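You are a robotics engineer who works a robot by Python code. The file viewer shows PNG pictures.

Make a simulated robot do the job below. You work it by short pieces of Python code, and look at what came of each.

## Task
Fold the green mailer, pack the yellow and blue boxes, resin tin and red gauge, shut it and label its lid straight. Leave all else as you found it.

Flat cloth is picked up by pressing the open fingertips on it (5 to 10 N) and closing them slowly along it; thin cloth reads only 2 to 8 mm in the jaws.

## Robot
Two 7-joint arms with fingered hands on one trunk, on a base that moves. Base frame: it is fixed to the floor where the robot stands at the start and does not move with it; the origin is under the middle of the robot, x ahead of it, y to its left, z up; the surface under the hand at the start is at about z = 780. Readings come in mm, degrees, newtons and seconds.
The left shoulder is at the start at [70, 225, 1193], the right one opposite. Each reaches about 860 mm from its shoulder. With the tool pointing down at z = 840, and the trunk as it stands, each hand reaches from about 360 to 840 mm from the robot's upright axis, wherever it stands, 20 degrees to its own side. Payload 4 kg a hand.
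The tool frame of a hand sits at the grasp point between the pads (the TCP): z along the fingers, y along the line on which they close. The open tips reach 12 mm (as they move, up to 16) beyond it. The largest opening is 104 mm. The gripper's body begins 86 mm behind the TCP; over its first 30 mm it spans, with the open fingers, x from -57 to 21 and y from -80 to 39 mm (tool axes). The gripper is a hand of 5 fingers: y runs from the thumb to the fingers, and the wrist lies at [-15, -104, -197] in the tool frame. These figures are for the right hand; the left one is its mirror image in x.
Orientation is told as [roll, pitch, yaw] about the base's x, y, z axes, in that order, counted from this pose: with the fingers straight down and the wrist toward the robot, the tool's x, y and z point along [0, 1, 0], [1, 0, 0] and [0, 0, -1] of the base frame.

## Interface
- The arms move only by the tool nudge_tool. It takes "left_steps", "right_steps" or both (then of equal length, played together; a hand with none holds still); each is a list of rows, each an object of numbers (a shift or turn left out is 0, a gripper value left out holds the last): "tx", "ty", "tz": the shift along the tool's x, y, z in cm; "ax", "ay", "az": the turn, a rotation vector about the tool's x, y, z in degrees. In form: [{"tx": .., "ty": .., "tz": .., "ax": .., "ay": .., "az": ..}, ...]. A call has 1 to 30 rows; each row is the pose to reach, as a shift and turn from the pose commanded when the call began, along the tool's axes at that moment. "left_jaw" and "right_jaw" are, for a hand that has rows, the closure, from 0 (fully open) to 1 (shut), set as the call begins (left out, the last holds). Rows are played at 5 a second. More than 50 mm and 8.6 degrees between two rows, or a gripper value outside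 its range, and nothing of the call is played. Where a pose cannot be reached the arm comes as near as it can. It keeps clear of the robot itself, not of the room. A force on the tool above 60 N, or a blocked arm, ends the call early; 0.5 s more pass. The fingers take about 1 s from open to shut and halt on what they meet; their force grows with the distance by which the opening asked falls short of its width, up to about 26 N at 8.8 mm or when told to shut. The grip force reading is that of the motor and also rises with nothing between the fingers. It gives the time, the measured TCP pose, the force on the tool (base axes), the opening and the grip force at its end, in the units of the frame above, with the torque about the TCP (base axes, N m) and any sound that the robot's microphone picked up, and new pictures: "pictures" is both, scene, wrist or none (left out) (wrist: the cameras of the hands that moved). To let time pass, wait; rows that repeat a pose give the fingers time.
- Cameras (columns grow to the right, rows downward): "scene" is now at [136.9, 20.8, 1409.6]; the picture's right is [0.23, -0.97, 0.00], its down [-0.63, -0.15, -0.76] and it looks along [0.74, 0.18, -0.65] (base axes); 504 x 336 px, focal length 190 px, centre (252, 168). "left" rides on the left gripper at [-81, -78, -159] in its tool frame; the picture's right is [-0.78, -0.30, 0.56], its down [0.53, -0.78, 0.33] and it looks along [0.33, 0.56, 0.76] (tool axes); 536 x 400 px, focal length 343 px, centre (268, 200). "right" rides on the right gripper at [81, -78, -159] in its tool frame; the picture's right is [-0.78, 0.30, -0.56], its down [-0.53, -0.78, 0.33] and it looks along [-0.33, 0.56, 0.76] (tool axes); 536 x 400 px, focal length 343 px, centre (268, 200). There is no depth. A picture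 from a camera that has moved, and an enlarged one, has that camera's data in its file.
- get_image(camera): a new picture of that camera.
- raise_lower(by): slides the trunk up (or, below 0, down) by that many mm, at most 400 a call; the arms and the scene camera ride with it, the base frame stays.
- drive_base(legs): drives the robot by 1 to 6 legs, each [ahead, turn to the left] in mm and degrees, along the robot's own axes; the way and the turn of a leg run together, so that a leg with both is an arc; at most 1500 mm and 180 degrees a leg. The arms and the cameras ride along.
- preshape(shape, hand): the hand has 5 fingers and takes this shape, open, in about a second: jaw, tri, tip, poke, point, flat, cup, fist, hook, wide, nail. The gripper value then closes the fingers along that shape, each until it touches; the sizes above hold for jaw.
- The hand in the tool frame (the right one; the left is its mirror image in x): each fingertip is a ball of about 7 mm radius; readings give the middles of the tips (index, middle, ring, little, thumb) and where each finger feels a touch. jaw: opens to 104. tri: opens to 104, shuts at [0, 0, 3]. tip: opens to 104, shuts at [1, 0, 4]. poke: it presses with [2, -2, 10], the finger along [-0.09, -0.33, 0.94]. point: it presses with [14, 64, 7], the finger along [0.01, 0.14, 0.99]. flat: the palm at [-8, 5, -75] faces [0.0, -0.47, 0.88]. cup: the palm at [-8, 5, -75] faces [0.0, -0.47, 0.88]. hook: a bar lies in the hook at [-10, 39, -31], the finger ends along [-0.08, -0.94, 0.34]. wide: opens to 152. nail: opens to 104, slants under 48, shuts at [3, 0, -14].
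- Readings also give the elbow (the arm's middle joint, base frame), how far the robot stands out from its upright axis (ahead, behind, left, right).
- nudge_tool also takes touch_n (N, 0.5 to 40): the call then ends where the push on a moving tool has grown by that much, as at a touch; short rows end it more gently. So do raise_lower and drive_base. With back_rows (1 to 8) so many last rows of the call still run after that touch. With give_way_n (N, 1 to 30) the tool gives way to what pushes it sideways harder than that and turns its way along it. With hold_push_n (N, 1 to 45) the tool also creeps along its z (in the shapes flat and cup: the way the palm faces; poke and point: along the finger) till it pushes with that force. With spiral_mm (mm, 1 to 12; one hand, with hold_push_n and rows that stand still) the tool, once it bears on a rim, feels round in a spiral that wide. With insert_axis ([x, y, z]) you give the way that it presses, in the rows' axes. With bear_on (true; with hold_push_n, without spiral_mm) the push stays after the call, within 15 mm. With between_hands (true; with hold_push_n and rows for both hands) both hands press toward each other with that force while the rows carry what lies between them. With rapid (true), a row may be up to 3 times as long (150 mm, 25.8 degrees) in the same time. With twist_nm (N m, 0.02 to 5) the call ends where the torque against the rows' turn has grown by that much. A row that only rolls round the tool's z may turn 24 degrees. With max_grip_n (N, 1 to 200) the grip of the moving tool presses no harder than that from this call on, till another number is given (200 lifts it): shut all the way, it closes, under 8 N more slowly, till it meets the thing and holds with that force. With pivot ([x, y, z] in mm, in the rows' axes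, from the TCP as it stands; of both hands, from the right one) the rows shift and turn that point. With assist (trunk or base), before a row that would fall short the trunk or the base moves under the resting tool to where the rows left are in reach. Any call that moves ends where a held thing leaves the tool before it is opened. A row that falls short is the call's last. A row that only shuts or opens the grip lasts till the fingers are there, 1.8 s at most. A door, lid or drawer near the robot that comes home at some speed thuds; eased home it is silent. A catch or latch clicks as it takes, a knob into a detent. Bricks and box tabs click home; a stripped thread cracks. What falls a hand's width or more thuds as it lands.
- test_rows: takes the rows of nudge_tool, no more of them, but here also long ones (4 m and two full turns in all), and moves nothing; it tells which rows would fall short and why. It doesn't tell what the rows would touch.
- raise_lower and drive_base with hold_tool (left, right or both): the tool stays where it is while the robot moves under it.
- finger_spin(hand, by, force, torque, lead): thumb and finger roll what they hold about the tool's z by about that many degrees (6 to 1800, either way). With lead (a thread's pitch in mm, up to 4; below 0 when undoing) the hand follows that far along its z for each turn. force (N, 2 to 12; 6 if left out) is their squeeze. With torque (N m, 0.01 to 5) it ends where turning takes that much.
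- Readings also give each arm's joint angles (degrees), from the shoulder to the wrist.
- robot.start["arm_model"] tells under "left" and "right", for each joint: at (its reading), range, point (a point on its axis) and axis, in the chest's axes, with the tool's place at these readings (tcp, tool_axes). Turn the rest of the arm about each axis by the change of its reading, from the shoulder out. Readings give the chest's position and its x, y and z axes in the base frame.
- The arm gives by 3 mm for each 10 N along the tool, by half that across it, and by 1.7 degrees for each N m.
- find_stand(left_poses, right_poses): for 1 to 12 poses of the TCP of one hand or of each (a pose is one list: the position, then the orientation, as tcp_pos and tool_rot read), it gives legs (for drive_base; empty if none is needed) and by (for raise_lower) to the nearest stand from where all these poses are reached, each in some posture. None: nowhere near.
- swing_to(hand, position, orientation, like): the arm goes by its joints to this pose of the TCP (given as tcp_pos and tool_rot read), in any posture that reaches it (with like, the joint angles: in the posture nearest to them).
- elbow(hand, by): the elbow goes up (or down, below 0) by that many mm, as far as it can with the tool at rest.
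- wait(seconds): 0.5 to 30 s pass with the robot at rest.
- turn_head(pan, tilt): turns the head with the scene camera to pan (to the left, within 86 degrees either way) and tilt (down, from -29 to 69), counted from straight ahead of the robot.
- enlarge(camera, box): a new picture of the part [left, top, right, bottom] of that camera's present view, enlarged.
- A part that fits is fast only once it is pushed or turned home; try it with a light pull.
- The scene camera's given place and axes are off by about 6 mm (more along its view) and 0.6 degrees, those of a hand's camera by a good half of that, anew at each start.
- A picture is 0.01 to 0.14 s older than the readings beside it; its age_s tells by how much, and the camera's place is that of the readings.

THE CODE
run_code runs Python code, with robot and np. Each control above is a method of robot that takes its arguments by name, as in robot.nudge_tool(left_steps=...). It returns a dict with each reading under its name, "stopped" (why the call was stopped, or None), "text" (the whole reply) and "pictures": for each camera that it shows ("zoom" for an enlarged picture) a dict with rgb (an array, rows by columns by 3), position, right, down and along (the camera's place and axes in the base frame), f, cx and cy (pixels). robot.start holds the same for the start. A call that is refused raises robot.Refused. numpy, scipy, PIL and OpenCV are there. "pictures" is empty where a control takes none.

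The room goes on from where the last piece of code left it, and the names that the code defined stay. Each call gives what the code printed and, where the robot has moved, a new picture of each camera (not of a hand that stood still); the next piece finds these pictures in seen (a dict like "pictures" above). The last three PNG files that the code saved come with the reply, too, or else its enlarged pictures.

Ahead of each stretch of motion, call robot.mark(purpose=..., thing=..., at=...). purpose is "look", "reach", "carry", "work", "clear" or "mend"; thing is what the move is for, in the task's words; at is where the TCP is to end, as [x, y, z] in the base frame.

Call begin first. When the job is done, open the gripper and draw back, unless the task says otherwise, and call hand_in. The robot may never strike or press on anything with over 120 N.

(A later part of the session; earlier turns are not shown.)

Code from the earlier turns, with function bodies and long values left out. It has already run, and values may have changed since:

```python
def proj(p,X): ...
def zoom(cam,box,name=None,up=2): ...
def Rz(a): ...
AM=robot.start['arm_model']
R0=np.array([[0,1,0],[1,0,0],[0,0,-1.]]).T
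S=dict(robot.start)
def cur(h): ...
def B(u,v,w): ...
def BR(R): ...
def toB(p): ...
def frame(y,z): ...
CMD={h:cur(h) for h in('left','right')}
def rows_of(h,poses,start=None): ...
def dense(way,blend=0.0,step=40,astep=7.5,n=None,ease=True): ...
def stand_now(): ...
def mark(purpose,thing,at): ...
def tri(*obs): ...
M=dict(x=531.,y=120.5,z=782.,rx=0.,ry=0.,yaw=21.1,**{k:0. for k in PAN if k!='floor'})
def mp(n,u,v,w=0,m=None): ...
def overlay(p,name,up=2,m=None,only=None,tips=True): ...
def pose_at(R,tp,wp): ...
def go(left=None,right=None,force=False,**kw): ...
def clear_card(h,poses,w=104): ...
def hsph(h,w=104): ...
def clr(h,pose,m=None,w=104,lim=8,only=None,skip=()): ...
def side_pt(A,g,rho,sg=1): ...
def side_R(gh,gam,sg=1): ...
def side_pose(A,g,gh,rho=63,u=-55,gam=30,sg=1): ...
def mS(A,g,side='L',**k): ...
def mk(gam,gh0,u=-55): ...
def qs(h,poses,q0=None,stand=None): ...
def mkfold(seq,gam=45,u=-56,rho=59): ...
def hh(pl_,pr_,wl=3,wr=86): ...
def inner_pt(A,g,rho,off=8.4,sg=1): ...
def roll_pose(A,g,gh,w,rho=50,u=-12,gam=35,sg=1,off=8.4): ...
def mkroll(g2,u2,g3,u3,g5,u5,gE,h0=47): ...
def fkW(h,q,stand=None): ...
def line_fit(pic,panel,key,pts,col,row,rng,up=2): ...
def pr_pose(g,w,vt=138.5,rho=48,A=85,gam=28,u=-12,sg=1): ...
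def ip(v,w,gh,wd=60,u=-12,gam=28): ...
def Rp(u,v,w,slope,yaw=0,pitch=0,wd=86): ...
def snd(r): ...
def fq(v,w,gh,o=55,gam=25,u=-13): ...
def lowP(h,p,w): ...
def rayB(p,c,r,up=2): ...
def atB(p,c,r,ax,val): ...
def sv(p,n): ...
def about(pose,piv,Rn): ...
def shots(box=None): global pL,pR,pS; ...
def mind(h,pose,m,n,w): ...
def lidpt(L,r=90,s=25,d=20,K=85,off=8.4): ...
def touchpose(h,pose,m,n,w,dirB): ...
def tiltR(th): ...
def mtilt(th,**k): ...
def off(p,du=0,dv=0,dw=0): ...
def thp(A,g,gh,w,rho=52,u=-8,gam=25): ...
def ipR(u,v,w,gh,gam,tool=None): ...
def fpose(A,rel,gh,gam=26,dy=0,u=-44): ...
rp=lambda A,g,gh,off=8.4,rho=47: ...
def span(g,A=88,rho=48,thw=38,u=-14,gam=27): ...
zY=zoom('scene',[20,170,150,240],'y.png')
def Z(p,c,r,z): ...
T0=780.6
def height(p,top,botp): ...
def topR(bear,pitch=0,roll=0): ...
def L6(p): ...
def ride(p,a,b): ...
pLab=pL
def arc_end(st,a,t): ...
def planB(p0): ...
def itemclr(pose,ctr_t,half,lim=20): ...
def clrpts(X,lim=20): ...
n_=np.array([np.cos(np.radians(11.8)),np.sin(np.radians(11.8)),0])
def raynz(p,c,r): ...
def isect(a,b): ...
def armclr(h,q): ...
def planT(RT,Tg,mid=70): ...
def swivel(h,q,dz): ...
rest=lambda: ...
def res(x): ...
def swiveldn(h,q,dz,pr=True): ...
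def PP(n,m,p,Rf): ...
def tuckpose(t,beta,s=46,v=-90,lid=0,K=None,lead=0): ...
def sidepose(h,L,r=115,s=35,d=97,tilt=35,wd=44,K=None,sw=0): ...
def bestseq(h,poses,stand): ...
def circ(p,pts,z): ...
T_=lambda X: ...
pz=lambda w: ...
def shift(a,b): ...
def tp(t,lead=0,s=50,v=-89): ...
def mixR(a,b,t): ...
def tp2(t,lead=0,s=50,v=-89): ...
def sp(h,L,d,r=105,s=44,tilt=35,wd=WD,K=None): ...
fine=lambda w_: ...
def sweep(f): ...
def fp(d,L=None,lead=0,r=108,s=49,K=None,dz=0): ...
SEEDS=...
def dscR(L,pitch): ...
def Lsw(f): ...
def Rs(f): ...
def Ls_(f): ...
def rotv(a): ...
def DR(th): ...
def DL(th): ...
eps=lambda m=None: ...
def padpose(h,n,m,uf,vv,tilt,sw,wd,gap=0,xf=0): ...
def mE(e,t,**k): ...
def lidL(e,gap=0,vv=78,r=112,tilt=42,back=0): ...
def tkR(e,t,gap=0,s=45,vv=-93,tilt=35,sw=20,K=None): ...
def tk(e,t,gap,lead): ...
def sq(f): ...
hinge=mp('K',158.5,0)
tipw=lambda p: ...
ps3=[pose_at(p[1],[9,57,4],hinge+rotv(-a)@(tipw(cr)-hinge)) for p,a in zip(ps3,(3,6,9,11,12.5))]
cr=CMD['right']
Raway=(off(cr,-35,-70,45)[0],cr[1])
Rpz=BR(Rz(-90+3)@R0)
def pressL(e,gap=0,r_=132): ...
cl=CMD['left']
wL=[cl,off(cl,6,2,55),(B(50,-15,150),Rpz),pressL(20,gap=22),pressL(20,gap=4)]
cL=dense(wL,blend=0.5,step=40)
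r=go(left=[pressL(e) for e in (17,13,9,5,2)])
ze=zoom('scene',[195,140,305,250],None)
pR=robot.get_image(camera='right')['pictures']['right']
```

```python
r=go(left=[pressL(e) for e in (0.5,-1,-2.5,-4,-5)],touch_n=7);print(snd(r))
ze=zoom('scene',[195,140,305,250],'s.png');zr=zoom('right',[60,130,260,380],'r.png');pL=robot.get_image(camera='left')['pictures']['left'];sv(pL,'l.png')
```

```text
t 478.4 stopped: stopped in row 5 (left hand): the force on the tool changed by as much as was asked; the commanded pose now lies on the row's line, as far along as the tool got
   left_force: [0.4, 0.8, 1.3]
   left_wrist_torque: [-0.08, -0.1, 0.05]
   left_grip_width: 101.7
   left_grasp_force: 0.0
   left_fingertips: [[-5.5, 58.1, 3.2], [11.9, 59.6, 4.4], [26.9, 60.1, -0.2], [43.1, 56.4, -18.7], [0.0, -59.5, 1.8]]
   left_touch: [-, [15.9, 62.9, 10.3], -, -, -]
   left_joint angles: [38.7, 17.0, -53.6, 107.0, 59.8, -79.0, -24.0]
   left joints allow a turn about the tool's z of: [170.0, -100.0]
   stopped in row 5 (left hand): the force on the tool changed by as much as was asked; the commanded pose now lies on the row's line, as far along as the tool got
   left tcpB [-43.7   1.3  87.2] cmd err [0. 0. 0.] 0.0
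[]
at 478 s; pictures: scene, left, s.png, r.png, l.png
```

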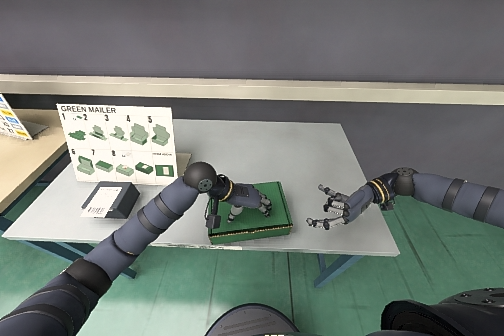

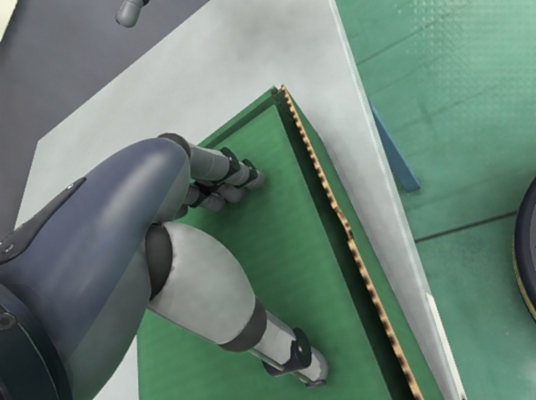

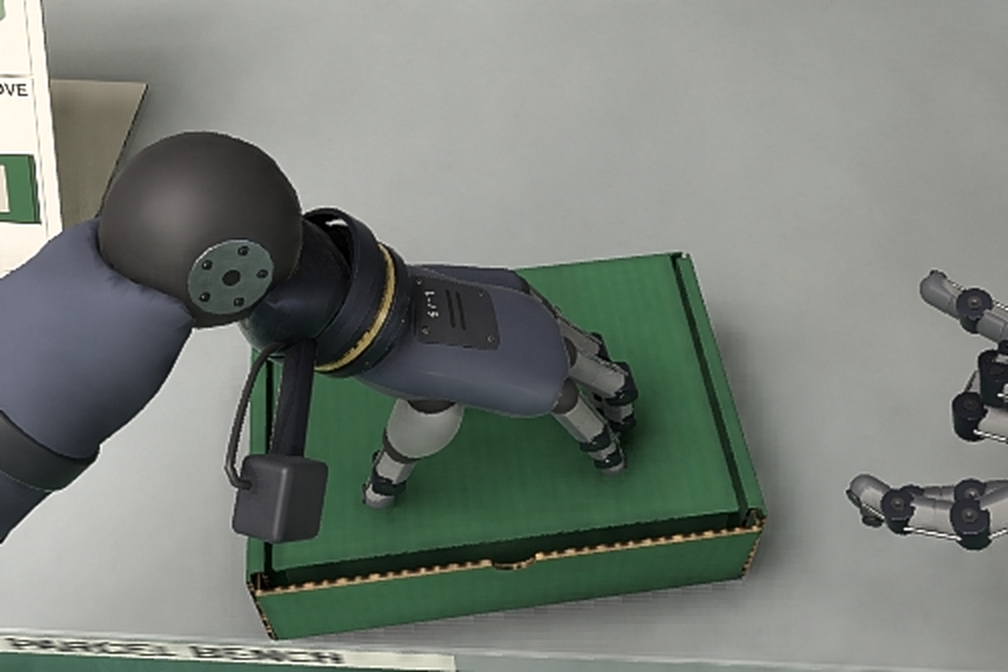

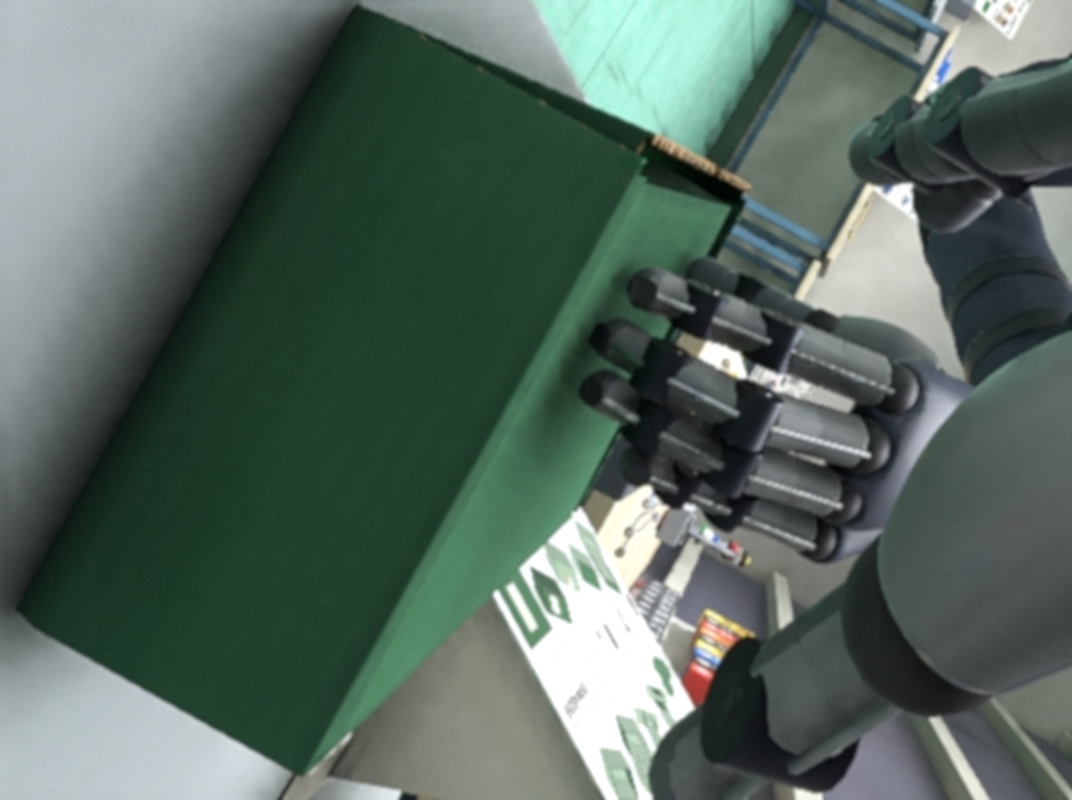

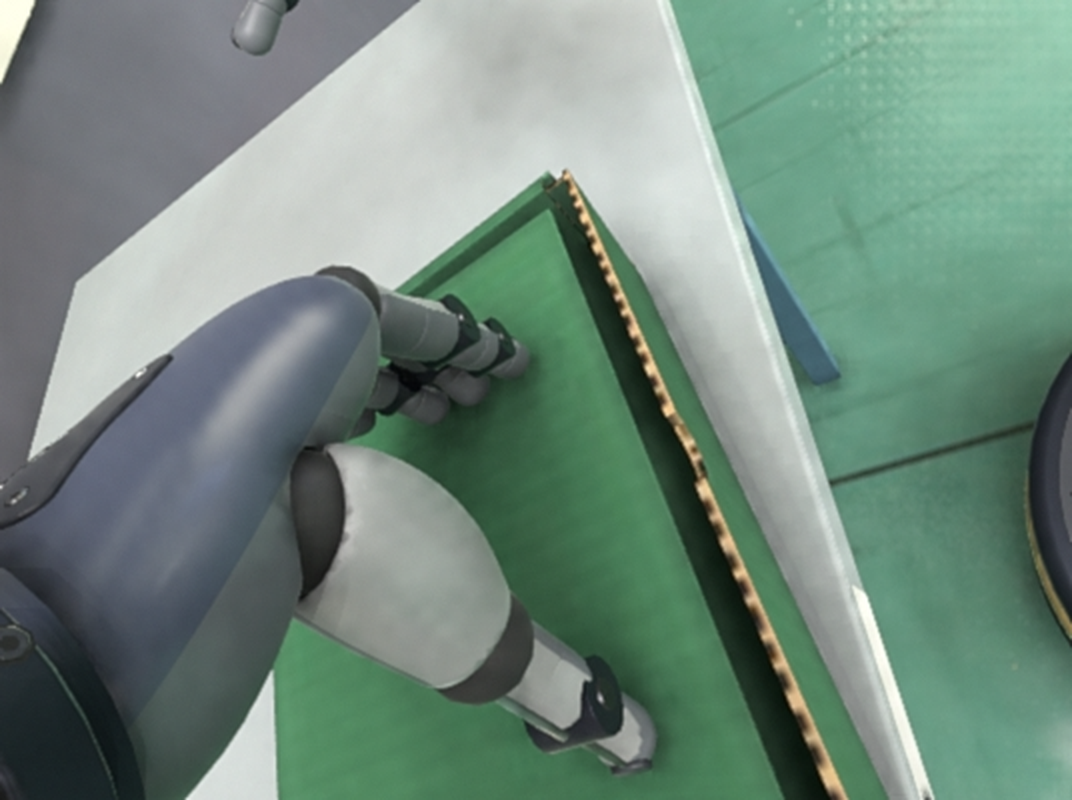

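```python
zD=zoom('scene',[72,172,147,228],'z1.png');zC=zoom('scene',[96,150,186,190],'s.png')
sv(pLab,'l.png')
```

```text
at 478 s; pictures: z1.png, s.png, l.png
```

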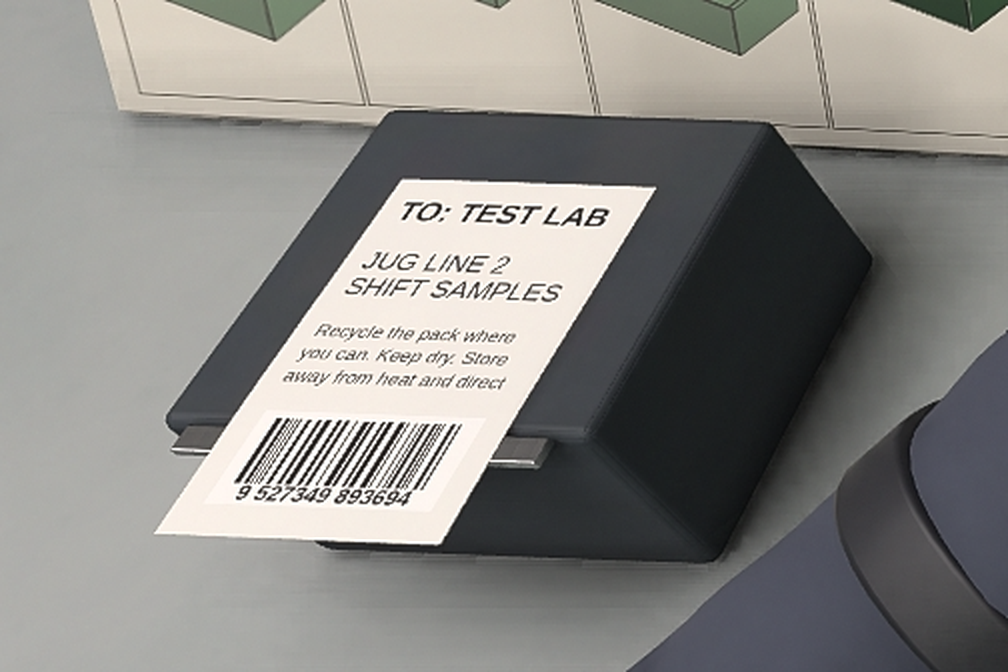

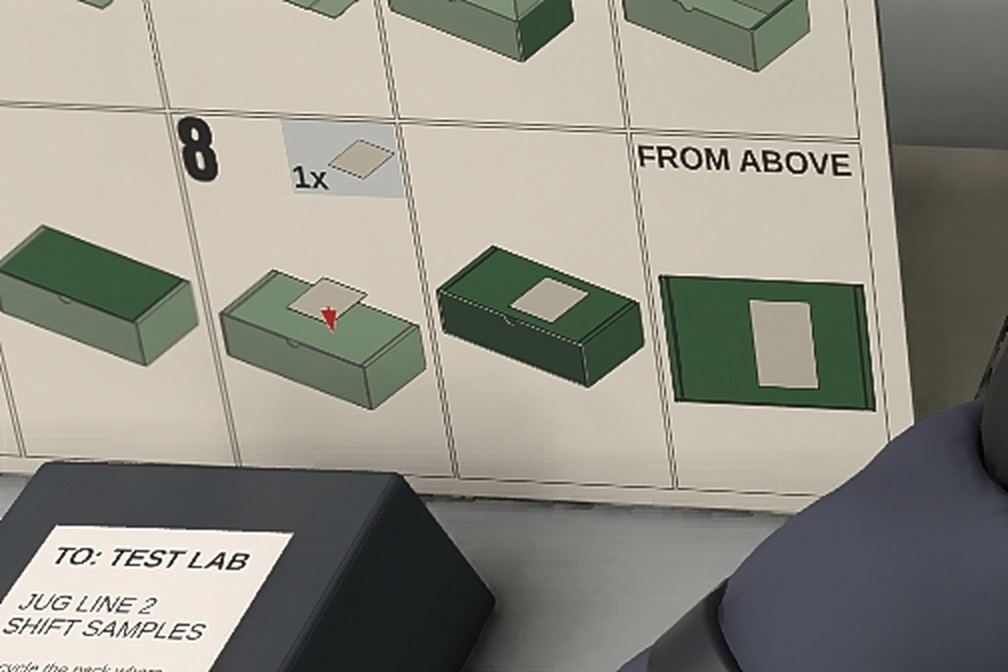

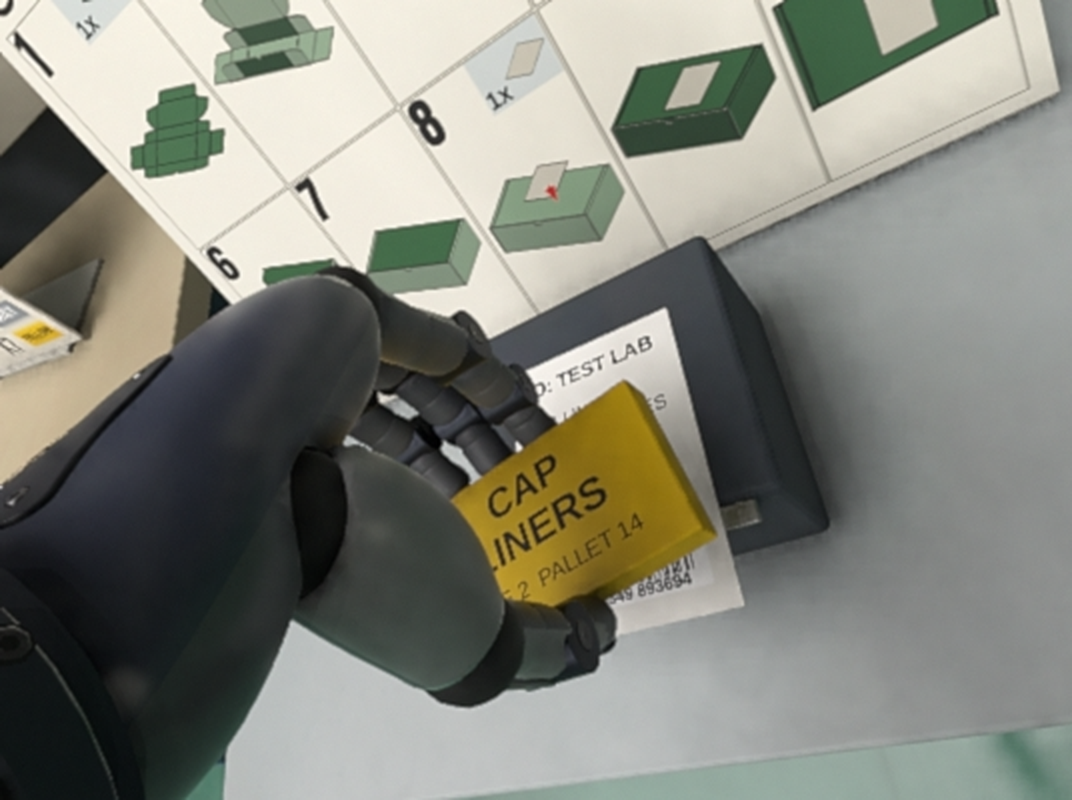

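```python
r=robot.get_image(camera='scene'); p=r['pictures']['scene']; 
sv(p,'s.png')
print(proj(p,np.array([410,620,853.])))
print({k:(v if k!='rgb' else v.shape) for k,v in zD.items()})
print({k:(v if k!='rgb' else v.shape) for k,v in zY.items()})
print({k:(v if k!='rgb' else v.shape) for k,v in pLab.items()})
```

```text
[103.9 198.2]
{'position': array([ 196.2,   41.9, 1401.4]), 'right': array([ 0.3, -1. , -0. ]), 'down': array([-0.7, -0.2, -0.7]), 'along': array([ 0.6,  0.2, -0.7]), 'f': 1138.1, 'cx': 1107.0, 'cy': -24.0, 'age_s': 0.046, 'rgb': (336, 504, 3)}
{'position': array([ 193. ,   40.3, 1398.4]), 'right': array([ 0.3, -1. , -0. ]), 'down': array([-0.7, -0.2, -0.7]), 'along': array([ 0.6,  0.2, -0.7]), 'f': 735.4, 'cx': 899.4, 'cy': 24.6, 'age_s': 0.042, 'rgb': (336, 504, 3)}
{'position': array([ 336.2,  492.9, 1072.7]), 'right': array([ 0.1, -0.8, -0.6]), 'down': array([-0.9,  0.2, -0.3]), 'along': array([ 0.4,  0.5, -0.8]), 'f': 342.9, 'cx': 268.0, 'cy': 200.0, 'age_s': 0.023, 'rgb': (400, 536, 3)}
at 478 s; pictures: s.png
```

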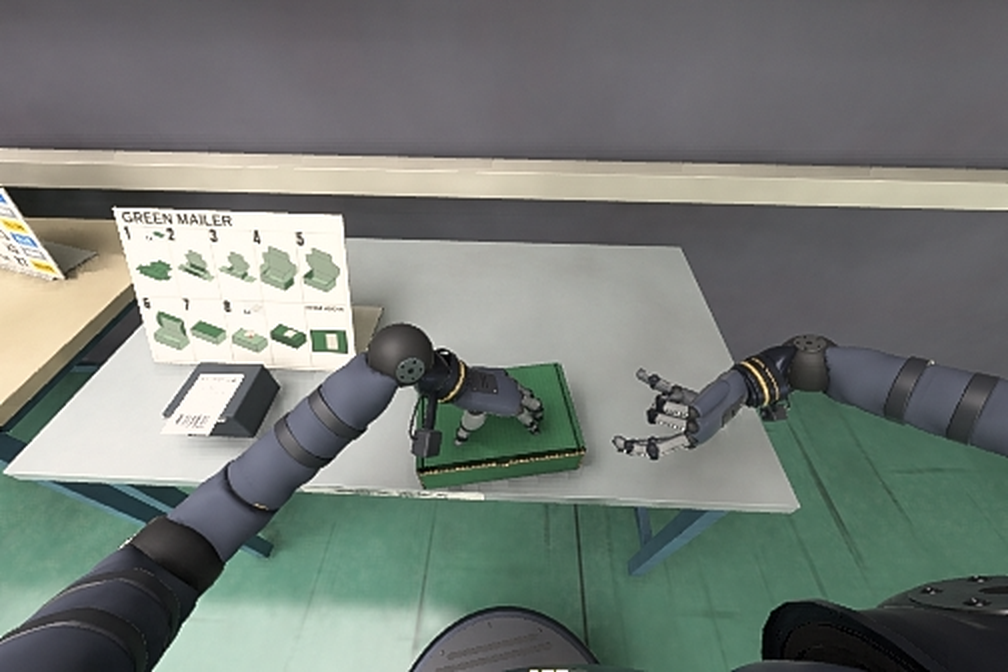

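```python
zD=zoom('scene',[66,172,150,228],'a.png')
zC2=zoom('scene',[104,140,182,192],'b.png')
sv(pLab,'c.png')
```

```text
at 478 s; pictures: a.png, b.png, c.png
```

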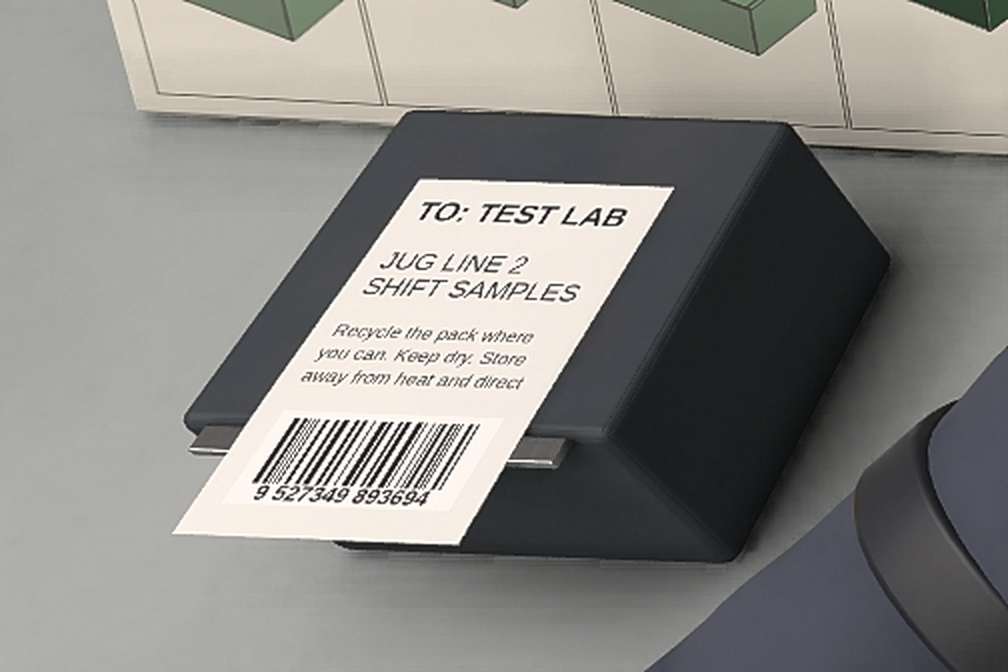

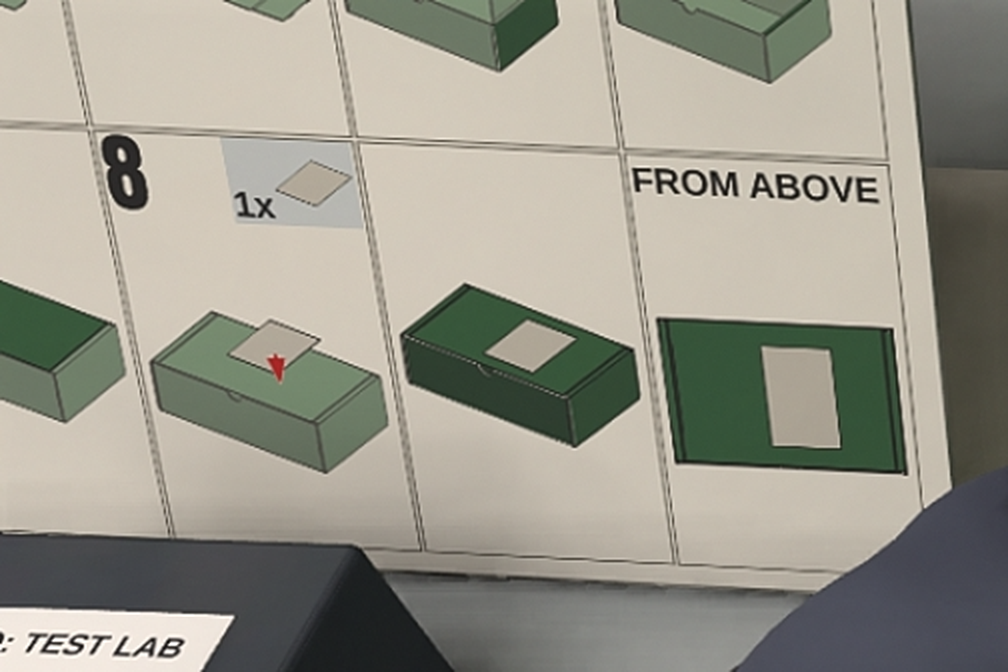

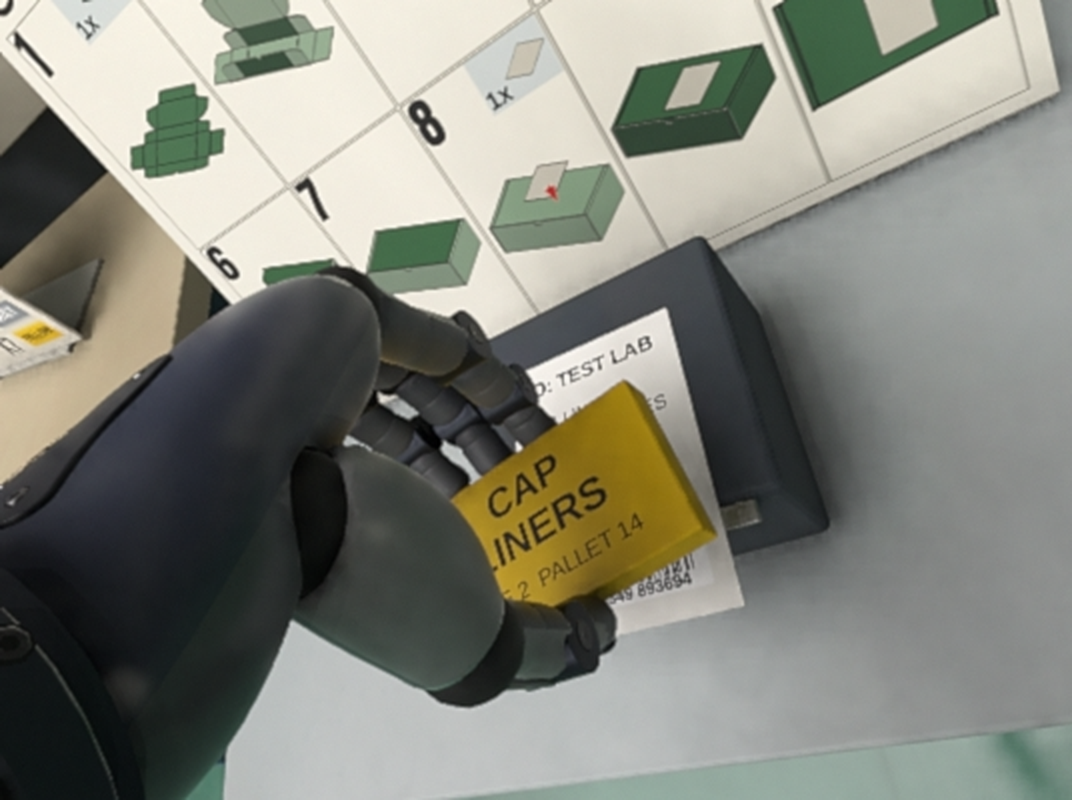

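```python
np.set_printoptions(precision=1,suppress=True)
h2=lambda p,c,r:(p,c/2,r/2)
print('TR',tri(h2(zD,675,187),h2(pLab,666,307)))
print('BR',tri(h2(zD,461,545),h2(pLab,744,605)))
print('bar',tri(h2(zD,555,461),h2(pLab,760,519)))
print('disp bottom',tri(h2(zD,738,562),h2(pLab,829,530)),Z(zD,738,562,T0),Z(pLab,829,530,T0))
print('disp top back',tri(h2(zD,785,122),h2(pLab,703,237)))
for z in (845,850,853,856,860):
    P=np.array([Z(zD,*c,z) for c in [(420,179),(675,187),(461,545),(172,533)]])
    print(z,P[:,:2].ravel(),[round(np.linalg.norm(P[i]-P[(i+1)%4]),1) for i in range(4)], [round(np.degrees(np.arctan2(*(P[i]-P[j])[[1,0]])),1) for i,j in((0,3),(1,2),(0,1),(3,2))])
    Q=np.array([Z(pLab,*c,z) for c in [(666,307),(744,605)]]);print('    L',Q[:,:2].ravel(),np.linalg.norm(Q[0]-Q[1]))
import cv2
src=np.float32([(657,318),(893,328),(907,474),(676,463)]);dst=np.float32([(-1,1),(1,1),(1,-1),(-1,-1)])
H=cv2.getPerspectiveTransform(src,dst)
print(cv2.perspectiveTransform(np.float32([[(762,346),(831,349),(841,449),(772,445)]]),H)[0]*np.array([125,86]))
print(M)
```

```text
TR (array([460.9, 582.3, 862.3]), [np.float64(1.7), np.float64(1.7)])
BR (array([354.2, 563.5, 852.6]), [np.float64(3.2), np.float64(3.2)])
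bar (array([380.1, 555.5, 855.9]), [np.float64(2.9), np.float64(2.9)])
disp bottom (array([390.8, 550.1, 779.8]), [np.float64(2.6), np.float64(2.6)]) [387.9 549.6 780.6] [393.2 549.6 780.6]
disp top back (array([489.3, 568.3, 860.4]), [np.float64(0.5), np.float64(0.5)])
845 [450.3 674.9 467.5 598.4 353.3 571.6 336.4 648.9] [np.float64(78.3), np.float64(117.3), np.float64(79.2), np.float64(116.8)] [np.float64(12.8), np.float64(13.2), np.float64(102.7), np.float64(102.3)]
    L [473.2 590.4 358.  565. ] 117.9832564802162
850 [448.  669.2 465.1 593.4 351.9 566.8 335.1 643.5] [np.float64(77.6), np.float64(116.3), np.float64(78.5), np.float64(115.8)] [np.float64(12.8), np.float64(13.2), np.float64(102.7), np.float64(102.3)]
    L [470.2 588.3 357.5 563.4] 115.39249546835373
853 [446.7 665.8 463.6 590.4 351.  564.  334.4 640.2] [np.float64(77.2), np.float64(115.7), np.float64(78.0), np.float64(115.2)] [np.float64(12.8), np.float64(13.2), np.float64(102.7), np.float64(102.3)]
    L [468.4 587.  357.2 562.5] 113.83803886123619
856 [445.3 662.3 462.2 587.4 350.2 561.1 333.6 636.9] [np.float64(76.8), np.float64(115.0), np.float64(77.6), np.float64(114.5)] [np.float64(12.8), np.float64(13.2), np.float64(102.7), np.float64(102.3)]
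    L [466.6 585.7 357.  561.5] 112.2835822541188
860 [443.5 657.8 460.2 583.4 349.1 557.3 332.6 632.6] [np.float64(76.2), np.float64(114.2), np.float64(77.0), np.float64(113.7)] [np.float64(12.8), np.float64(13.2), np.float64(102.7), np.float64(102.3)]
    L [464.2 584.  356.6 560.3] 110.21097344462875
[[-16.1  58.5]
 [ 57.1  58.5]
 [ 56.5 -59.6]
 [-17.7 -58.7]]
{'x': 504.39753017757675, 'y': 137.37614068599484, 'z': 782, 'rx': 0.014426706759721837, 'ry': -0.5000669986702502, 'yaw': 22.724891516173393, 'F': 86.9577096815219, 'K': 86.0254948333832, 'lid': 62.325282793757225, 'tuck': 101.82630111595141, 'eFL': 90, 'eKL': 90, 'dL': 92.60541053937187, 'oL': 90, 'sL': 85, 'iL': 95, 'eFR': 90, 'eKR': 90, 'dR': 81.86449566645052, 'oR': 90, 'sR': 85, 'iR': 95}
at 478 s; pictures: none, as the robot has not moved
```

```python
print(AM['left']['range'])
for w in (0,40):
    N,P,Rr=hsph('left',w)
    print(w)
    for n,p,r_ in zip(N,P,Rr): print('  ',n,p,r_)
print(len(SEEDS))
```

```text
[[-66.0, 170.0], [-23.0, 147.0], [-147.0, 147.0], [2.0, 144.0], [-164.0, 164.0], [-115.0, 115.0], [-172.0, 172.0]]
0
   I [-6.  7.  3.] 7.0
   I1 [-6.  10.8 -4.6] 7.6
   I1 [ -6.   14.5 -12.2] 8.2
   I1 [ -6.   18.3 -19.8] 8.8
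   I1 [ -6.   22.1 -27.4] 9.4
   I2 [ -6.   25.9 -35. ] 10.0
   I2 [ -6.   26.4 -46.2] 10.5
   I2 [ -5.9  26.9 -57.5] 11.0
   I2 [ -5.9  27.5 -68.8] 11.5
   I2 [ -5.8  28.  -80. ] 12.0
   M [11.  7.  4.] 7.0
   M1 [11.  10.8 -3.6] 7.6
   M1 [ 11.   14.5 -11.2] 8.2
   M1 [ 11.   18.3 -18.8] 8.8
   M1 [ 11.   22.1 -26.4] 9.4
   M2 [ 11.   25.9 -34. ] 10.0
   M2 [ 10.9  26.4 -45.5] 10.5
   M2 [ 10.8  26.9 -57. ] 11.0
   M2 [ 10.8  27.5 -68.5] 11.5
   M2 [ 10.7  28.  -80. ] 12.0
   R [28.  7.  0.] 7.0
   R1 [28.  10.8 -7.6] 7.6
   R1 [ 28.   14.5 -15.2] 8.2
   R1 [ 28.   18.3 -22.8] 8.8
   R1 [ 28.   22.1 -30.4] 9.4
   R2 [ 28.   25.9 -38. ] 10.0
   R2 [ 27.8  26.4 -48.5] 10.5
   R2 [ 27.6  26.9 -59. ] 11.0
   R2 [ 27.4  27.5 -69.5] 11.5
   R2 [ 27.2  28.  -80. ] 12.0
   L [ 43.   7. -15.] 7.0
   L1 [ 43.   10.8 -22.6] 7.6
   L1 [ 43.   14.5 -30.2] 8.2
   L1 [ 43.   18.3 -37.8] 8.8
   L1 [ 43.   22.1 -45.4] 9.4
   L2 [ 43.   25.9 -53. ] 10.0
   L2 [ 42.4  26.9 -66.5] 11.0
   L2 [ 41.7  28.  -80. ] 12.0
   T [-0. -7.  2.] 7.0
   T1 [ -0.  -12.1  -6. ] 8.0
   T1 [ -0.  -17.1 -14. ] 9.0
   T2 [ -0.  -22.2 -22. ] 10.0
   T2 [ -0.8 -23.8 -30.2] 10.75
   T2 [ -1.5 -25.4 -38.5] 11.5
   T2 [ -2.2 -26.9 -46.8] 12.25
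   T3 [ -3.  -28.5 -55. ] 13.0
   T3 [ -2.8 -33.9 -63.8] 14.5
   T3 [ -2.5 -39.2 -72.5] 16.0
   T3 [ -2.2 -44.6 -81.2] 17.5
   T3 [ -2. -50. -90.] 19.0
   P [  15.  -20. -110.] 24.0
   P1 [  15.   -26.4 -115.7] 25.428571428571427
   P1 [  15.   -32.9 -121.4] 26.857142857142858
   P1 [  15.   -39.3 -127.1] 28.285714285714285
   P1 [  15.   -45.7 -132.9] 29.714285714285715
   P1 [  15.   -52.1 -138.6] 31.142857142857142
   P1 [  15.   -58.6 -144.3] 32.57142857142857
   P2 [  15.  -65. -150.] 34.0
   P2 [  15.   -71.5 -157.8] 36.0
   P2 [  15.   -78.  -165.7] 38.0
   P2 [  15.   -84.5 -173.5] 40.0
   P2 [  15.   -91.  -181.3] 42.0
   P2 [  15.   -97.5 -189.2] 44.0
   P2 [  15. -104. -197.] 46.0
   P [ 35.  15. -90.] 16.0
   P1 [ 35.    6.2 -95. ] 17.5
   P1 [  35.    -2.5 -100. ] 19.0
   P1 [  35.   -11.2 -105. ] 20.5
   P1 [  35.  -20. -110.] 22.0
   P [ -0.  15. -90.] 16.0
   P1 [ -0.    6.2 -95. ] 17.0
   P1 [  -0.    -2.5 -100. ] 18.0
   P1 [  -0.   -11.2 -105. ] 19.0
   P1 [  -0.  -20. -110.] 20.0
   cam [ -81.  -78. -159.] 24.0
40
   I [-6. 27.  3.] 7.0
   I1 [-6.  29.5 -6.5] 7.75
   I1 [ -6.   31.9 -16. ] 8.5
   I1 [ -6.   34.4 -25.5] 9.25
   I2 [ -6.   36.9 -35. ] 10.0
   I2 [ -6.   34.6 -46.2] 10.5
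   I2 [ -5.9  32.4 -57.5] 11.0
   I2 [ -5.9  30.2 -68.8] 11.5
   I2 [ -5.8  28.  -80. ] 12.0
   M [11. 27.  4.] 7.0
   M1 [11.  29.5 -5.5] 7.75
   M1 [ 11.   31.9 -15. ] 8.5
   M1 [ 11.   34.4 -24.5] 9.25
   M2 [ 11.   36.9 -34. ] 10.0
   M2 [ 10.9  34.6 -45.5] 10.5
   M2 [ 10.8  32.4 -57. ] 11.0
   M2 [ 10.8  30.2 -68.5] 11.5
   M2 [ 10.7  28.  -80. ] 12.0
   R [28. 27.  0.] 7.0
   R1 [28.  29.5 -9.5] 7.75
   R1 [ 28.   31.9 -19. ] 8.5
   R1 [ 28.   34.4 -28.5] 9.25
   R2 [ 28.   36.9 -38. ] 10.0
   R2 [ 27.8  34.6 -48.5] 10.5
   R2 [ 27.6  32.4 -59. ] 11.0
   R2 [ 27.4  30.2 -69.5] 11.5
   R2 [ 27.2  28.  -80. ] 12.0
   L [ 43.  27. -15.] 7.0
   L1 [ 43.   29.5 -24.5] 7.75
   L1 [ 43.   31.9 -34. ] 8.5
   L1 [ 43.   34.4 -43.5] 9.25
   L2 [ 43.   36.9 -53. ] 10.0
   L2 [ 42.4  32.4 -66.5] 11.0
   L2 [ 41.7  28.  -80. ] 12.0
   T [ -0. -27.   2.] 7.0
   T1 [ -0.  -29.4  -6. ] 8.0
   T1 [ -0.  -31.8 -14. ] 9.0
   T2 [ -0.  -34.2 -22. ] 10.0
   T2 [ -0.8 -35.3 -30.2] 10.75
   T2 [ -1.5 -36.4 -38.5] 11.5
   T2 [ -2.2 -37.4 -46.8] 12.25
   T3 [ -3.  -38.5 -55. ] 13.0
   T3 [ -2.7 -42.3 -66.7] 15.0
   T3 [ -2.3 -46.2 -78.3] 17.0
   T3 [ -2. -50. -90.] 19.0
   P [  15.  -20. -110.] 24.0
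   P1 [  15.   -26.4 -115.7] 25.428571428571427
   P1 [  15.   -32.9 -121.4] 26.857142857142858
   P1 [  15.   -39.3 -127.1] 28.285714285714285
   P1 [  15.   -45.7 -132.9] 29.714285714285715
   P1 [  15.   -52.1 -138.6] 31.142857142857142
   P1 [  15.   -58.6 -144.3] 32.57142857142857
   P2 [  15.  -65. -150.] 34.0
   P2 [  15.   -71.5 -157.8] 36.0
   P2 [  15.   -78.  -165.7] 38.0
   P2 [  15.   -84.5 -173.5] 40.0
   P2 [  15.   -91.  -181.3] 42.0
   P2 [  15.   -97.5 -189.2] 44.0
   P2 [  15. -104. -197.] 46.0
   P [ 35.  15. -90.] 16.0
   P1 [ 35.    6.2 -95. ] 17.5
   P1 [  35.    -2.5 -100. ] 19.0
   P1 [  35.   -11.2 -105. ] 20.5
   P1 [  35.  -20. -110.] 22.0
   P [ -0.  15. -90.] 16.0
   P1 [ -0.    6.2 -95. ] 17.0
   P1 [  -0.    -2.5 -100. ] 18.0
   P1 [  -0.   -11.2 -105. ] 19.0
   P1 [  -0.  -20. -110.] 20.0
   cam [ -81.  -78. -159.] 24.0
12
at 478 s; pictures: none, as the robot has not moved
```

```python
LZ=856.
P4=np.array([Z(zD,*c,LZ) for c in [(420,179),(675,187),(461,545),(172,533)]])
LC=P4.mean(0); LB=12.9
la=np.array([np.cos(np.radians(LB)),np.sin(np.radians(LB)),0]); lb=np.array([-la[1],la[0],0]); UP=np.array([0,0,1.])
print(LC)
def labR(bear,th,up):
    a=np.array([np.cos(np.radians(bear)),np.sin(np.radians(bear)),0]);t=np.radians(th)
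    z=a*np.cos(t)-UP*np.sin(t); y=(a*np.sin(t)+UP*np.cos(t))*up
    return frame(y,z)
G=LC-la*(57-9)
def seqs(up):
    Rg=labR(LB,0,up);Rp=labR(M['yaw'],18,up)
    Pp=B(-46,-20,77+32)
    return [(G-la*60,Rg),(G,Rg),(G-la*40+UP*50,labR(LB,15,up)),((G+Pp)/2+UP*70-la*40,labR(18,18,up)),(Pp+UP*40,Rp),(Pp,Rp),(B(-100,-20,77+25),Rp)]
st0=stand_now();hd=np.array([np.cos(np.radians(25)),np.sin(np.radians(25))])
for up in (-1,1):
    for back in (0,150,250):
        for dz in (0,-150):
            st=(st0[0]-back*hd[0],st0[1]-back*hd[1],st0[2],st0[3]+dz)
            o=bestseq('left',seqs(up),st)
            print(up,back,dz,[(round(x[0]),x[1][1].round().astype(int).tolist(),x[1][5].round().astype(int).tolist()) for x in o[:1]])
```

```text
[397.8 612.  856. ]
-1 0 0 []
-1 0 -150 []
-1 150 0 [(7, [60, 66, -91, 81, 46, -8, -142], [73, 3, -98, 92, 38, -83, -86])]
-1 150 -150 [(4, [45, 72, -49, 95, -112, 36, 11], [74, 1, -74, 98, -141, 104, 79])]
-1 250 0 [(3, [46, 43, -49, 53, -99, 27, -25], [58, -3, -71, 69, -158, 80, 64])]
-1 250 -150 [(17, [57, 53, -50, 69, -108, 42, -5], [77, -1, -72, 76, -140, 91, 66])]
1 0 0 [(17, [0, 45, -29, 61, 42, 78, 12], [-14, -2, -54, 96, 53, 54, -74])]
1 0 -150 []
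1 150 0 [(-31, [38, 27, -46, 12, 38, 84, 27], [7, -7, -46, 80, 64, 48, -71])]
1 150 -150 [(16, [28, 7, 43, 66, -61, 61, 67], [25, 2, -61, 103, -76, -62, 75])]
1 250 0 [(-446, [40, 36, -62, 45, -104, -57, 166], [29, -5, -57, 60, -99, -55, 115])]
1 250 -150 [(23, [54, 35, -66, 25, 54, 67, 25], [50, 6, -75, 85, 121, 70, -88])]
at 478 s; pictures: none, as the robot has not moved
```

```python
Rg=labR(LB,0,1)
p0=cur('left');CMD['left']=p0
p1=(p0[0]+UP*50,p0[1])
pre=(G-la*75+UP*15,labR(LB,5,1))
def show(h,path):
    o,w=qs(h,path);print('err',round(w,1))
    for (p,R),q in zip(path,o):
        N,P,Rr=hsph(h,104);W=p+P@R.T
        nb=W[:,:2]@n_[:2]
        dz=np.where(nb>423,W[:,2]-T0,np.hypot(423-nb,np.maximum(W[:,2]-T0,0)))-Rr
        print(p.round(),q.round().astype(int),'table',round(dz.min()),N[dz.argmin()])
for mid in [(np.array([370,330,960.]),mixR(p0[1],pre[1],0.5))]:
    path=dense([p0,p1,mid,pre],blend=1.2,step=45,astep=8)
    show('left',path)
    print(robot.test_rows(left_steps=rows_of('left',path))['text'])
```

```text
err 0.1
[464. 122. 890.] [ 41  16 -53 108  61 -81 -22] table 99 M
[456. 138. 913.] [ 40  20 -50 114  61 -81 -20] table 120 T
[445. 163. 926.] [ 36  26 -45 121  61 -77 -19] table 129 T
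[432. 193. 932.] [ 29  34 -39 128  60 -69 -20] table 129 T
[418. 223. 938.] [ 20  41 -33 132  61 -60 -22] table 129 T
[405. 253. 944.] [ 10  48 -25 135  63 -48 -26] table 130 T
[391. 283. 950.] [ -3  55 -16 136  67 -34 -30] table 131 T
[378. 314. 954.] [-16  63  -9 136  78 -17 -41] table 130 T
[364. 347. 951.] [-29  52   6 133 106 -20 -74] table 123 T
[351. 383. 942.] [-32  37  15 127 118 -31 -92] table 110 T
[338. 419. 929.] [ -31   27   21  120  127  -40 -103] table 95 T
[324. 456. 916.] [ -28   20   25  111  133  -48 -111] table 81 T
[311. 493. 903.] [ -25   15   29  103  139  -54 -116] table 67 T
[298. 529. 890.] [ -20   13   33   93  144  -60 -120] table 55 T
[285. 566. 877.] [ -15   12   36   83  149  -66 -123] table 44 T
[278. 584. 871.] [ -13   12   37   78  151  -68 -125] table 40 T
every row is in reach
left fingertips at the last pose, as now bent (base frame): [[287.0, 581.0, 933.0], [284.0, 598.0, 935.0], [277.0, 612.0, 936.0], [255.0, 623.0, 934.0], [274.0, 585.0, 817.0]]
at 478 s; pictures: scene
```

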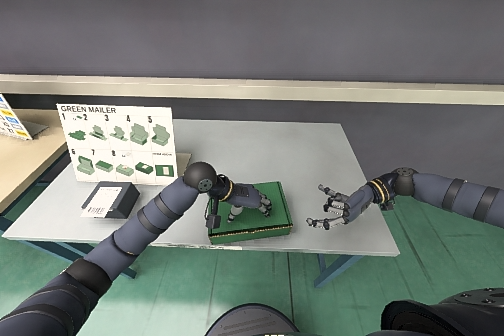

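```python
sq=seqs(1)
t=robot.test_rows(left_steps=rows_of('left',[p1,mid,pre]+sq[1:]))['text'];print(t)
o=bestseq('left',[pre]+sq[1:],stand_now())
for m,qq in o[:3]:
    print(round(m));print(qq.round().astype(int))
qpre=o[0][1][0]
q1=qs('left',[p1])[0][0]
for t in np.linspace(0,1,13):
    q=q1*(1-t)+qpre*t;p,R=fkW('left',q)
    N,P,Rr=hsph('left',104);W=p+P@R.T;nb=W[:,:2]@n_[:2]
    dz=np.where(nb>423,W[:,2]-T0,np.hypot(423-nb,np.maximum(W[:,2]-T0,0)))-Rr
    print(p.round(),q.round().astype(int),'table',round(dz.min()),N[dz.argmin()],'z',R[:,2],clear_card('left',[(p,R)]))
print(robot.find_stand(left_poses=[L6(x) for x in [pre]+sq[1:]])['text'])
```

```text
every row is in reach
left fingertips at the last pose, as now bent (base frame): [[442.0, 83.0, 935.0], [436.0, 100.0, 937.0], [427.0, 112.0, 939.0], [403.0, 120.0, 942.0], [405.0, 75.0, 825.0]]
17
[[-19  56 -23  78  49  77   7]
 [  0  45 -29  61  42  78  12]
 [-25  66 -18  92  59  62   0]
 [-27  38 -27 127  70  42 -57]
 [-16  -4 -53 103  55  48 -81]
 [-14  -2 -54  96  53  54 -74]
 [-19   1 -58  98  49  59 -74]]
17
[[ 10  69 -73  78  73  94  -3]
 [ 19  56 -72  61  70  92   3]
 [ 15  79 -74  92  78  78  -6]
 [ 12  60 -76 127  89  76 -65]
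 [ 12   8 -82 103  85  79 -93]
 [ 12   8 -83  96  83  81 -86]
 [  7   9 -87  98  78  85 -87]]
7
[[-24  44  -3  78  30  69  18]
 [ -4  37 -11  61  24  73  20]
 [-29  48   5  92  31  48  17]
 [-36  12  -7 127  21  19 -17]
 [-29 -16 -40 103  25  36 -60]
 [-26 -13 -39  96  26  42 -56]
 [-32 -10 -43  98  24  48 -56]]
[464. 122. 918.] [ 43  16 -51 110  63 -85 -19] table 127 M z [ 0. -0. -1.] [317]
[493. 130. 899.] [ 38  19 -49 107  62 -71 -17] table 99 T z [ 0.1 -0.2 -1. ] [283]
[520. 153. 879.] [ 33  22 -47 105  60 -58 -15] table 71 T z [ 0.2 -0.3 -0.9] [249]
[541. 189. 859.] [ 28  26 -44 102  59 -44 -13] table 45 T z [ 0.3 -0.4 -0.9] [203]
[552. 237. 839.] [ 22  29 -42  99  58 -31 -11] table 20 T z [ 0.4 -0.4 -0.8] [159]
[551. 292. 820.] [ 17  32 -39  97  57 -17  -8] table -3 T z [ 0.5 -0.3 -0.8] [103]
[538. 351. 806.] [ 12  36 -37  94  56  -4  -6] table -22 T z [ 0.6 -0.2 -0.7] [46]
[512. 409. 798.] [  7  39 -35  91  55  10  -4] table -34 T z [ 0.7 -0.1 -0.6] [29]
[476. 463. 797.] [  2  43 -32  89  54  23  -2] table -39 T z [ 0.8 -0.  -0.6] [59]
[431. 509. 805.] [ -4  46 -30  86  52  37   0] table -35 T z [ 0.9  0.1 -0.5] [102]
[382. 545. 821.] [ -9  49 -28  83  51  50   2] table -22 T z [ 0.9  0.2 -0.3] [154]
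[330. 570. 843.] [-14  53 -25  81  50  64   4] table -2 T z [ 1.   0.2 -0.2] [208]
[278. 584. 871.] [-19  56 -23  78  49  77   7] table 40 T z [ 1.   0.2 -0.1] [250]
code321:13: UserWarning: Gimbal lock detected. Setting third angle to zero since it is not possible to uniquely determine all angles.
  print(robot.find_stand(left_poses=[L6(x) for x in [pre]+sq[1:]])['text'])
legs: [[0.0, 45.0], [106.1, 0.0], [0.0, -45.0]]
by: 0.0
at 478 s; pictures: scene
```

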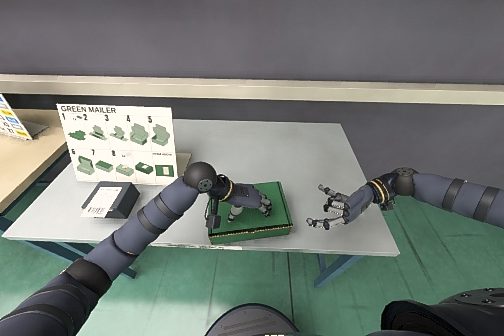

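```python
def tclr(h,p,R,w=104):
    N,P,Rr=hsph(h,w);W=p+P@R.T;nb=W[:,:2]@n_[:2]
    dz=np.where(nb>423,W[:,2]-T0,np.hypot(423-nb,np.maximum(W[:,2]-T0,0)))-Rr
    return round(dz.min()),N[dz.argmin()]
def jpath(bump,n=15):
    out=[]
    for t in np.linspace(0,1,n+1)[1:]:
        q=q1*(1-t)+qpre*t+np.array(bump)*4*t*(1-t);p,R=fkW('left',q);out.append((p,R,q))
    return out
for bump in ([0,18,0,36,0,0,0],[-10,22,0,36,0,0,0]):
    jp=jpath(bump)
    way=[p0,p1]+[(p,R) for p,R,q in jp[:-1]]+[pre]
    path=dense(way,blend=0.8,step=45,astep=8)
    print(bump,len(path))
    o,w=qs('left',path)
    for (p,R),q in zip(path,o): print(p.round(),q.round().astype(int),tclr('left',p,R),clear_card('left',[(p,R)]),R[:,2])
    print(robot.test_rows(left_steps=rows_of('left',path+sq[1:]))['text'])
```

```text
[0, 18, 0, 36, 0, 0, 0] 21
[464. 122. 889.] [ 41  16 -53 108  61 -81 -22] (98, 'M') [308] [ 0. -0. -1.]
[463. 125. 916.] [ 41  17 -50 112  62 -82 -19] (123, 'T') [314] [ 0. -0. -1.]
[461. 133. 926.] [ 37  21 -47 117  61 -77 -19] (127, 'T') [313] [ 0.1 -0.1 -1. ]
[459. 142. 935.] [ 32  24 -43 121  60 -70 -19] (129, 'T') [311] [ 0.2 -0.2 -1. ]
[456. 151. 946.] [ 27  27 -39 125  59 -64 -19] (134, 'T') [310] [ 0.3 -0.2 -0.9]
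[453. 162. 959.] [ 21  30 -35 128  59 -57 -20] (141, 'T') [309] [ 0.4 -0.3 -0.9]
[451. 175. 973.] [ 16  32 -30 130  61 -50 -22] (149, 'T') [307] [ 0.5 -0.3 -0.8]
[450. 191. 986.] [ 10  34 -26 131  63 -42 -24] (157, 'T') [303] [ 0.6 -0.4 -0.7]
[450. 211. 998.] [  5  35 -22 131  68 -33 -28] (164, 'T') [294] [ 0.6 -0.4 -0.7]
[ 451.  237. 1006.] [  1  38 -19 130  77 -24 -36] (169, 'T') [275] [ 0.7 -0.4 -0.6]
[ 451.  270. 1009.] [ -3  39 -16 128  97 -16 -55] (169, 'T') [254] [ 0.8 -0.4 -0.5]
[ 450.  309. 1006.] [ -9  31  -6 124 114 -21 -75] (164, 'T') [235] [ 0.9 -0.3 -0.4]
[445. 350. 997.] [-12  22   3 119 121 -29 -85] (153, 'T') [213] [ 0.9 -0.3 -0.3]
[435. 390. 985.] [-13  16  10 114 127 -35 -93] (140, 'T') [198] [ 0.9 -0.2 -0.3]
[421. 428. 969.] [-13  12  16 109 131 -41 -99] (123, 'T2') [191] [ 1.  -0.1 -0.2]
[403. 463. 952.] [ -12    9   21  104  135  -47 -104] (105, 'T2') [190] [ 1.  -0.1 -0.2]
[381. 495. 935.] [ -12    8   27   98  138  -52 -108] (86, 'T2') [193] [ 1.   0.  -0.2]
[355. 525. 916.] [ -11    7   31   93  141  -57 -112] (67, 'T2') [201] [ 1.   0.1 -0.1]
[326. 551. 898.] [ -11    8   35   87  143  -62 -116] (50, 'T1') [217] [ 1.   0.1 -0.1]
[294. 573. 880.] [ -11    9   39   81  145  -67 -120] (39, 'T') [239] [ 1.   0.2 -0.1]
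[278. 584. 871.] [ -11    9   41   78  146  -70 -122] (40, 'T') [250] [ 1.   0.2 -0.1]
every row is in reach
left fingertips at the last pose, as now bent (base frame): [[442.0, 83.0, 935.0], [436.0, 100.0, 937.0], [427.0, 112.0, 939.0], [403.0, 120.0, 942.0], [405.0, 75.0, 825.0]]
[-10, 22, 0, 36, 0, 0, 0] 19
[464. 122. 890.] [ 41  16 -53 108  61 -81 -22] (99, 'M') [308] [ 0. -0. -1.]
[459. 127. 911.] [ 40  18 -50 112  62 -81 -19] (117, 'T') [314] [ 0.  -0.1 -1. ]
[448. 138. 908.] [ 34  23 -47 117  61 -75 -19] (109, 'T') [311] [ 0.1 -0.1 -1. ]
[437. 149. 905.] [ 27  28 -43 122  60 -68 -18] (100, 'T') [309] [ 0.2 -0.2 -1. ]
[426. 161. 907.] [ 19  32 -38 126  59 -60 -19] (96, 'T') [307] [ 0.2 -0.3 -0.9]
[417. 174. 911.] [ 12  35 -34 129  60 -51 -20] (95, 'T') [307] [ 0.3 -0.3 -0.9]
[411. 189. 919.] [  4  38 -29 131  62 -42 -21] (98, 'T') [298] [ 0.4 -0.4 -0.8]
[408. 209. 926.] [ -2  41 -25 132  66 -33 -25] (100, 'T') [282] [ 0.5 -0.4 -0.8]
[408. 234. 932.] [ -7  44 -22 131  74 -22 -32] (102, 'T') [264] [ 0.6 -0.4 -0.7]
[410. 265. 936.] [-11  47 -20 128  98 -12 -54] (102, 'T') [243] [ 0.7 -0.4 -0.6]
[410. 303. 937.] [-19  37  -7 124 116 -19 -76] (99, 'T') [225] [ 0.8 -0.3 -0.5]
[408. 346. 934.] [-21  27   3 119 123 -28 -86] (93, 'T') [211] [ 0.8 -0.3 -0.5]
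[400. 389. 928.] [-21  19  10 114 128 -35 -94] (86, 'T') [208] [ 0.9 -0.2 -0.4]
[389. 431. 920.] [ -19   14   17  108  133  -42 -101] (77, 'T') [202] [ 0.9 -0.1 -0.3]
[372. 470. 911.] [ -18   11   23  102  137  -48 -106] (66, 'T') [203] [ 1.  -0.  -0.3]
[350. 507. 901.] [ -16   10   28   95  141  -54 -112] (55, 'T1') [209] [ 1.   0.  -0.2]
[324. 541. 889.] [ -14    9   33   89  144  -60 -116] (43, 'T') [222] [ 1.   0.1 -0.2]
[294. 570. 877.] [ -12   10   37   82  147  -66 -121] (37, 'T') [240] [ 1.   0.2 -0.1]
[278. 584. 871.] [ -12   10   40   78  148  -69 -123] (40, 'T') [250] [ 1.   0.2 -0.1]
every row is in reach
left fingertips at the last pose, as now bent (base frame): [[442.0, 83.0, 935.0], [436.0, 100.0, 937.0], [427.0, 112.0, 939.0], [403.0, 120.0, 942.0], [405.0, 75.0, 825.0]]
at 478 s; pictures: scene
```

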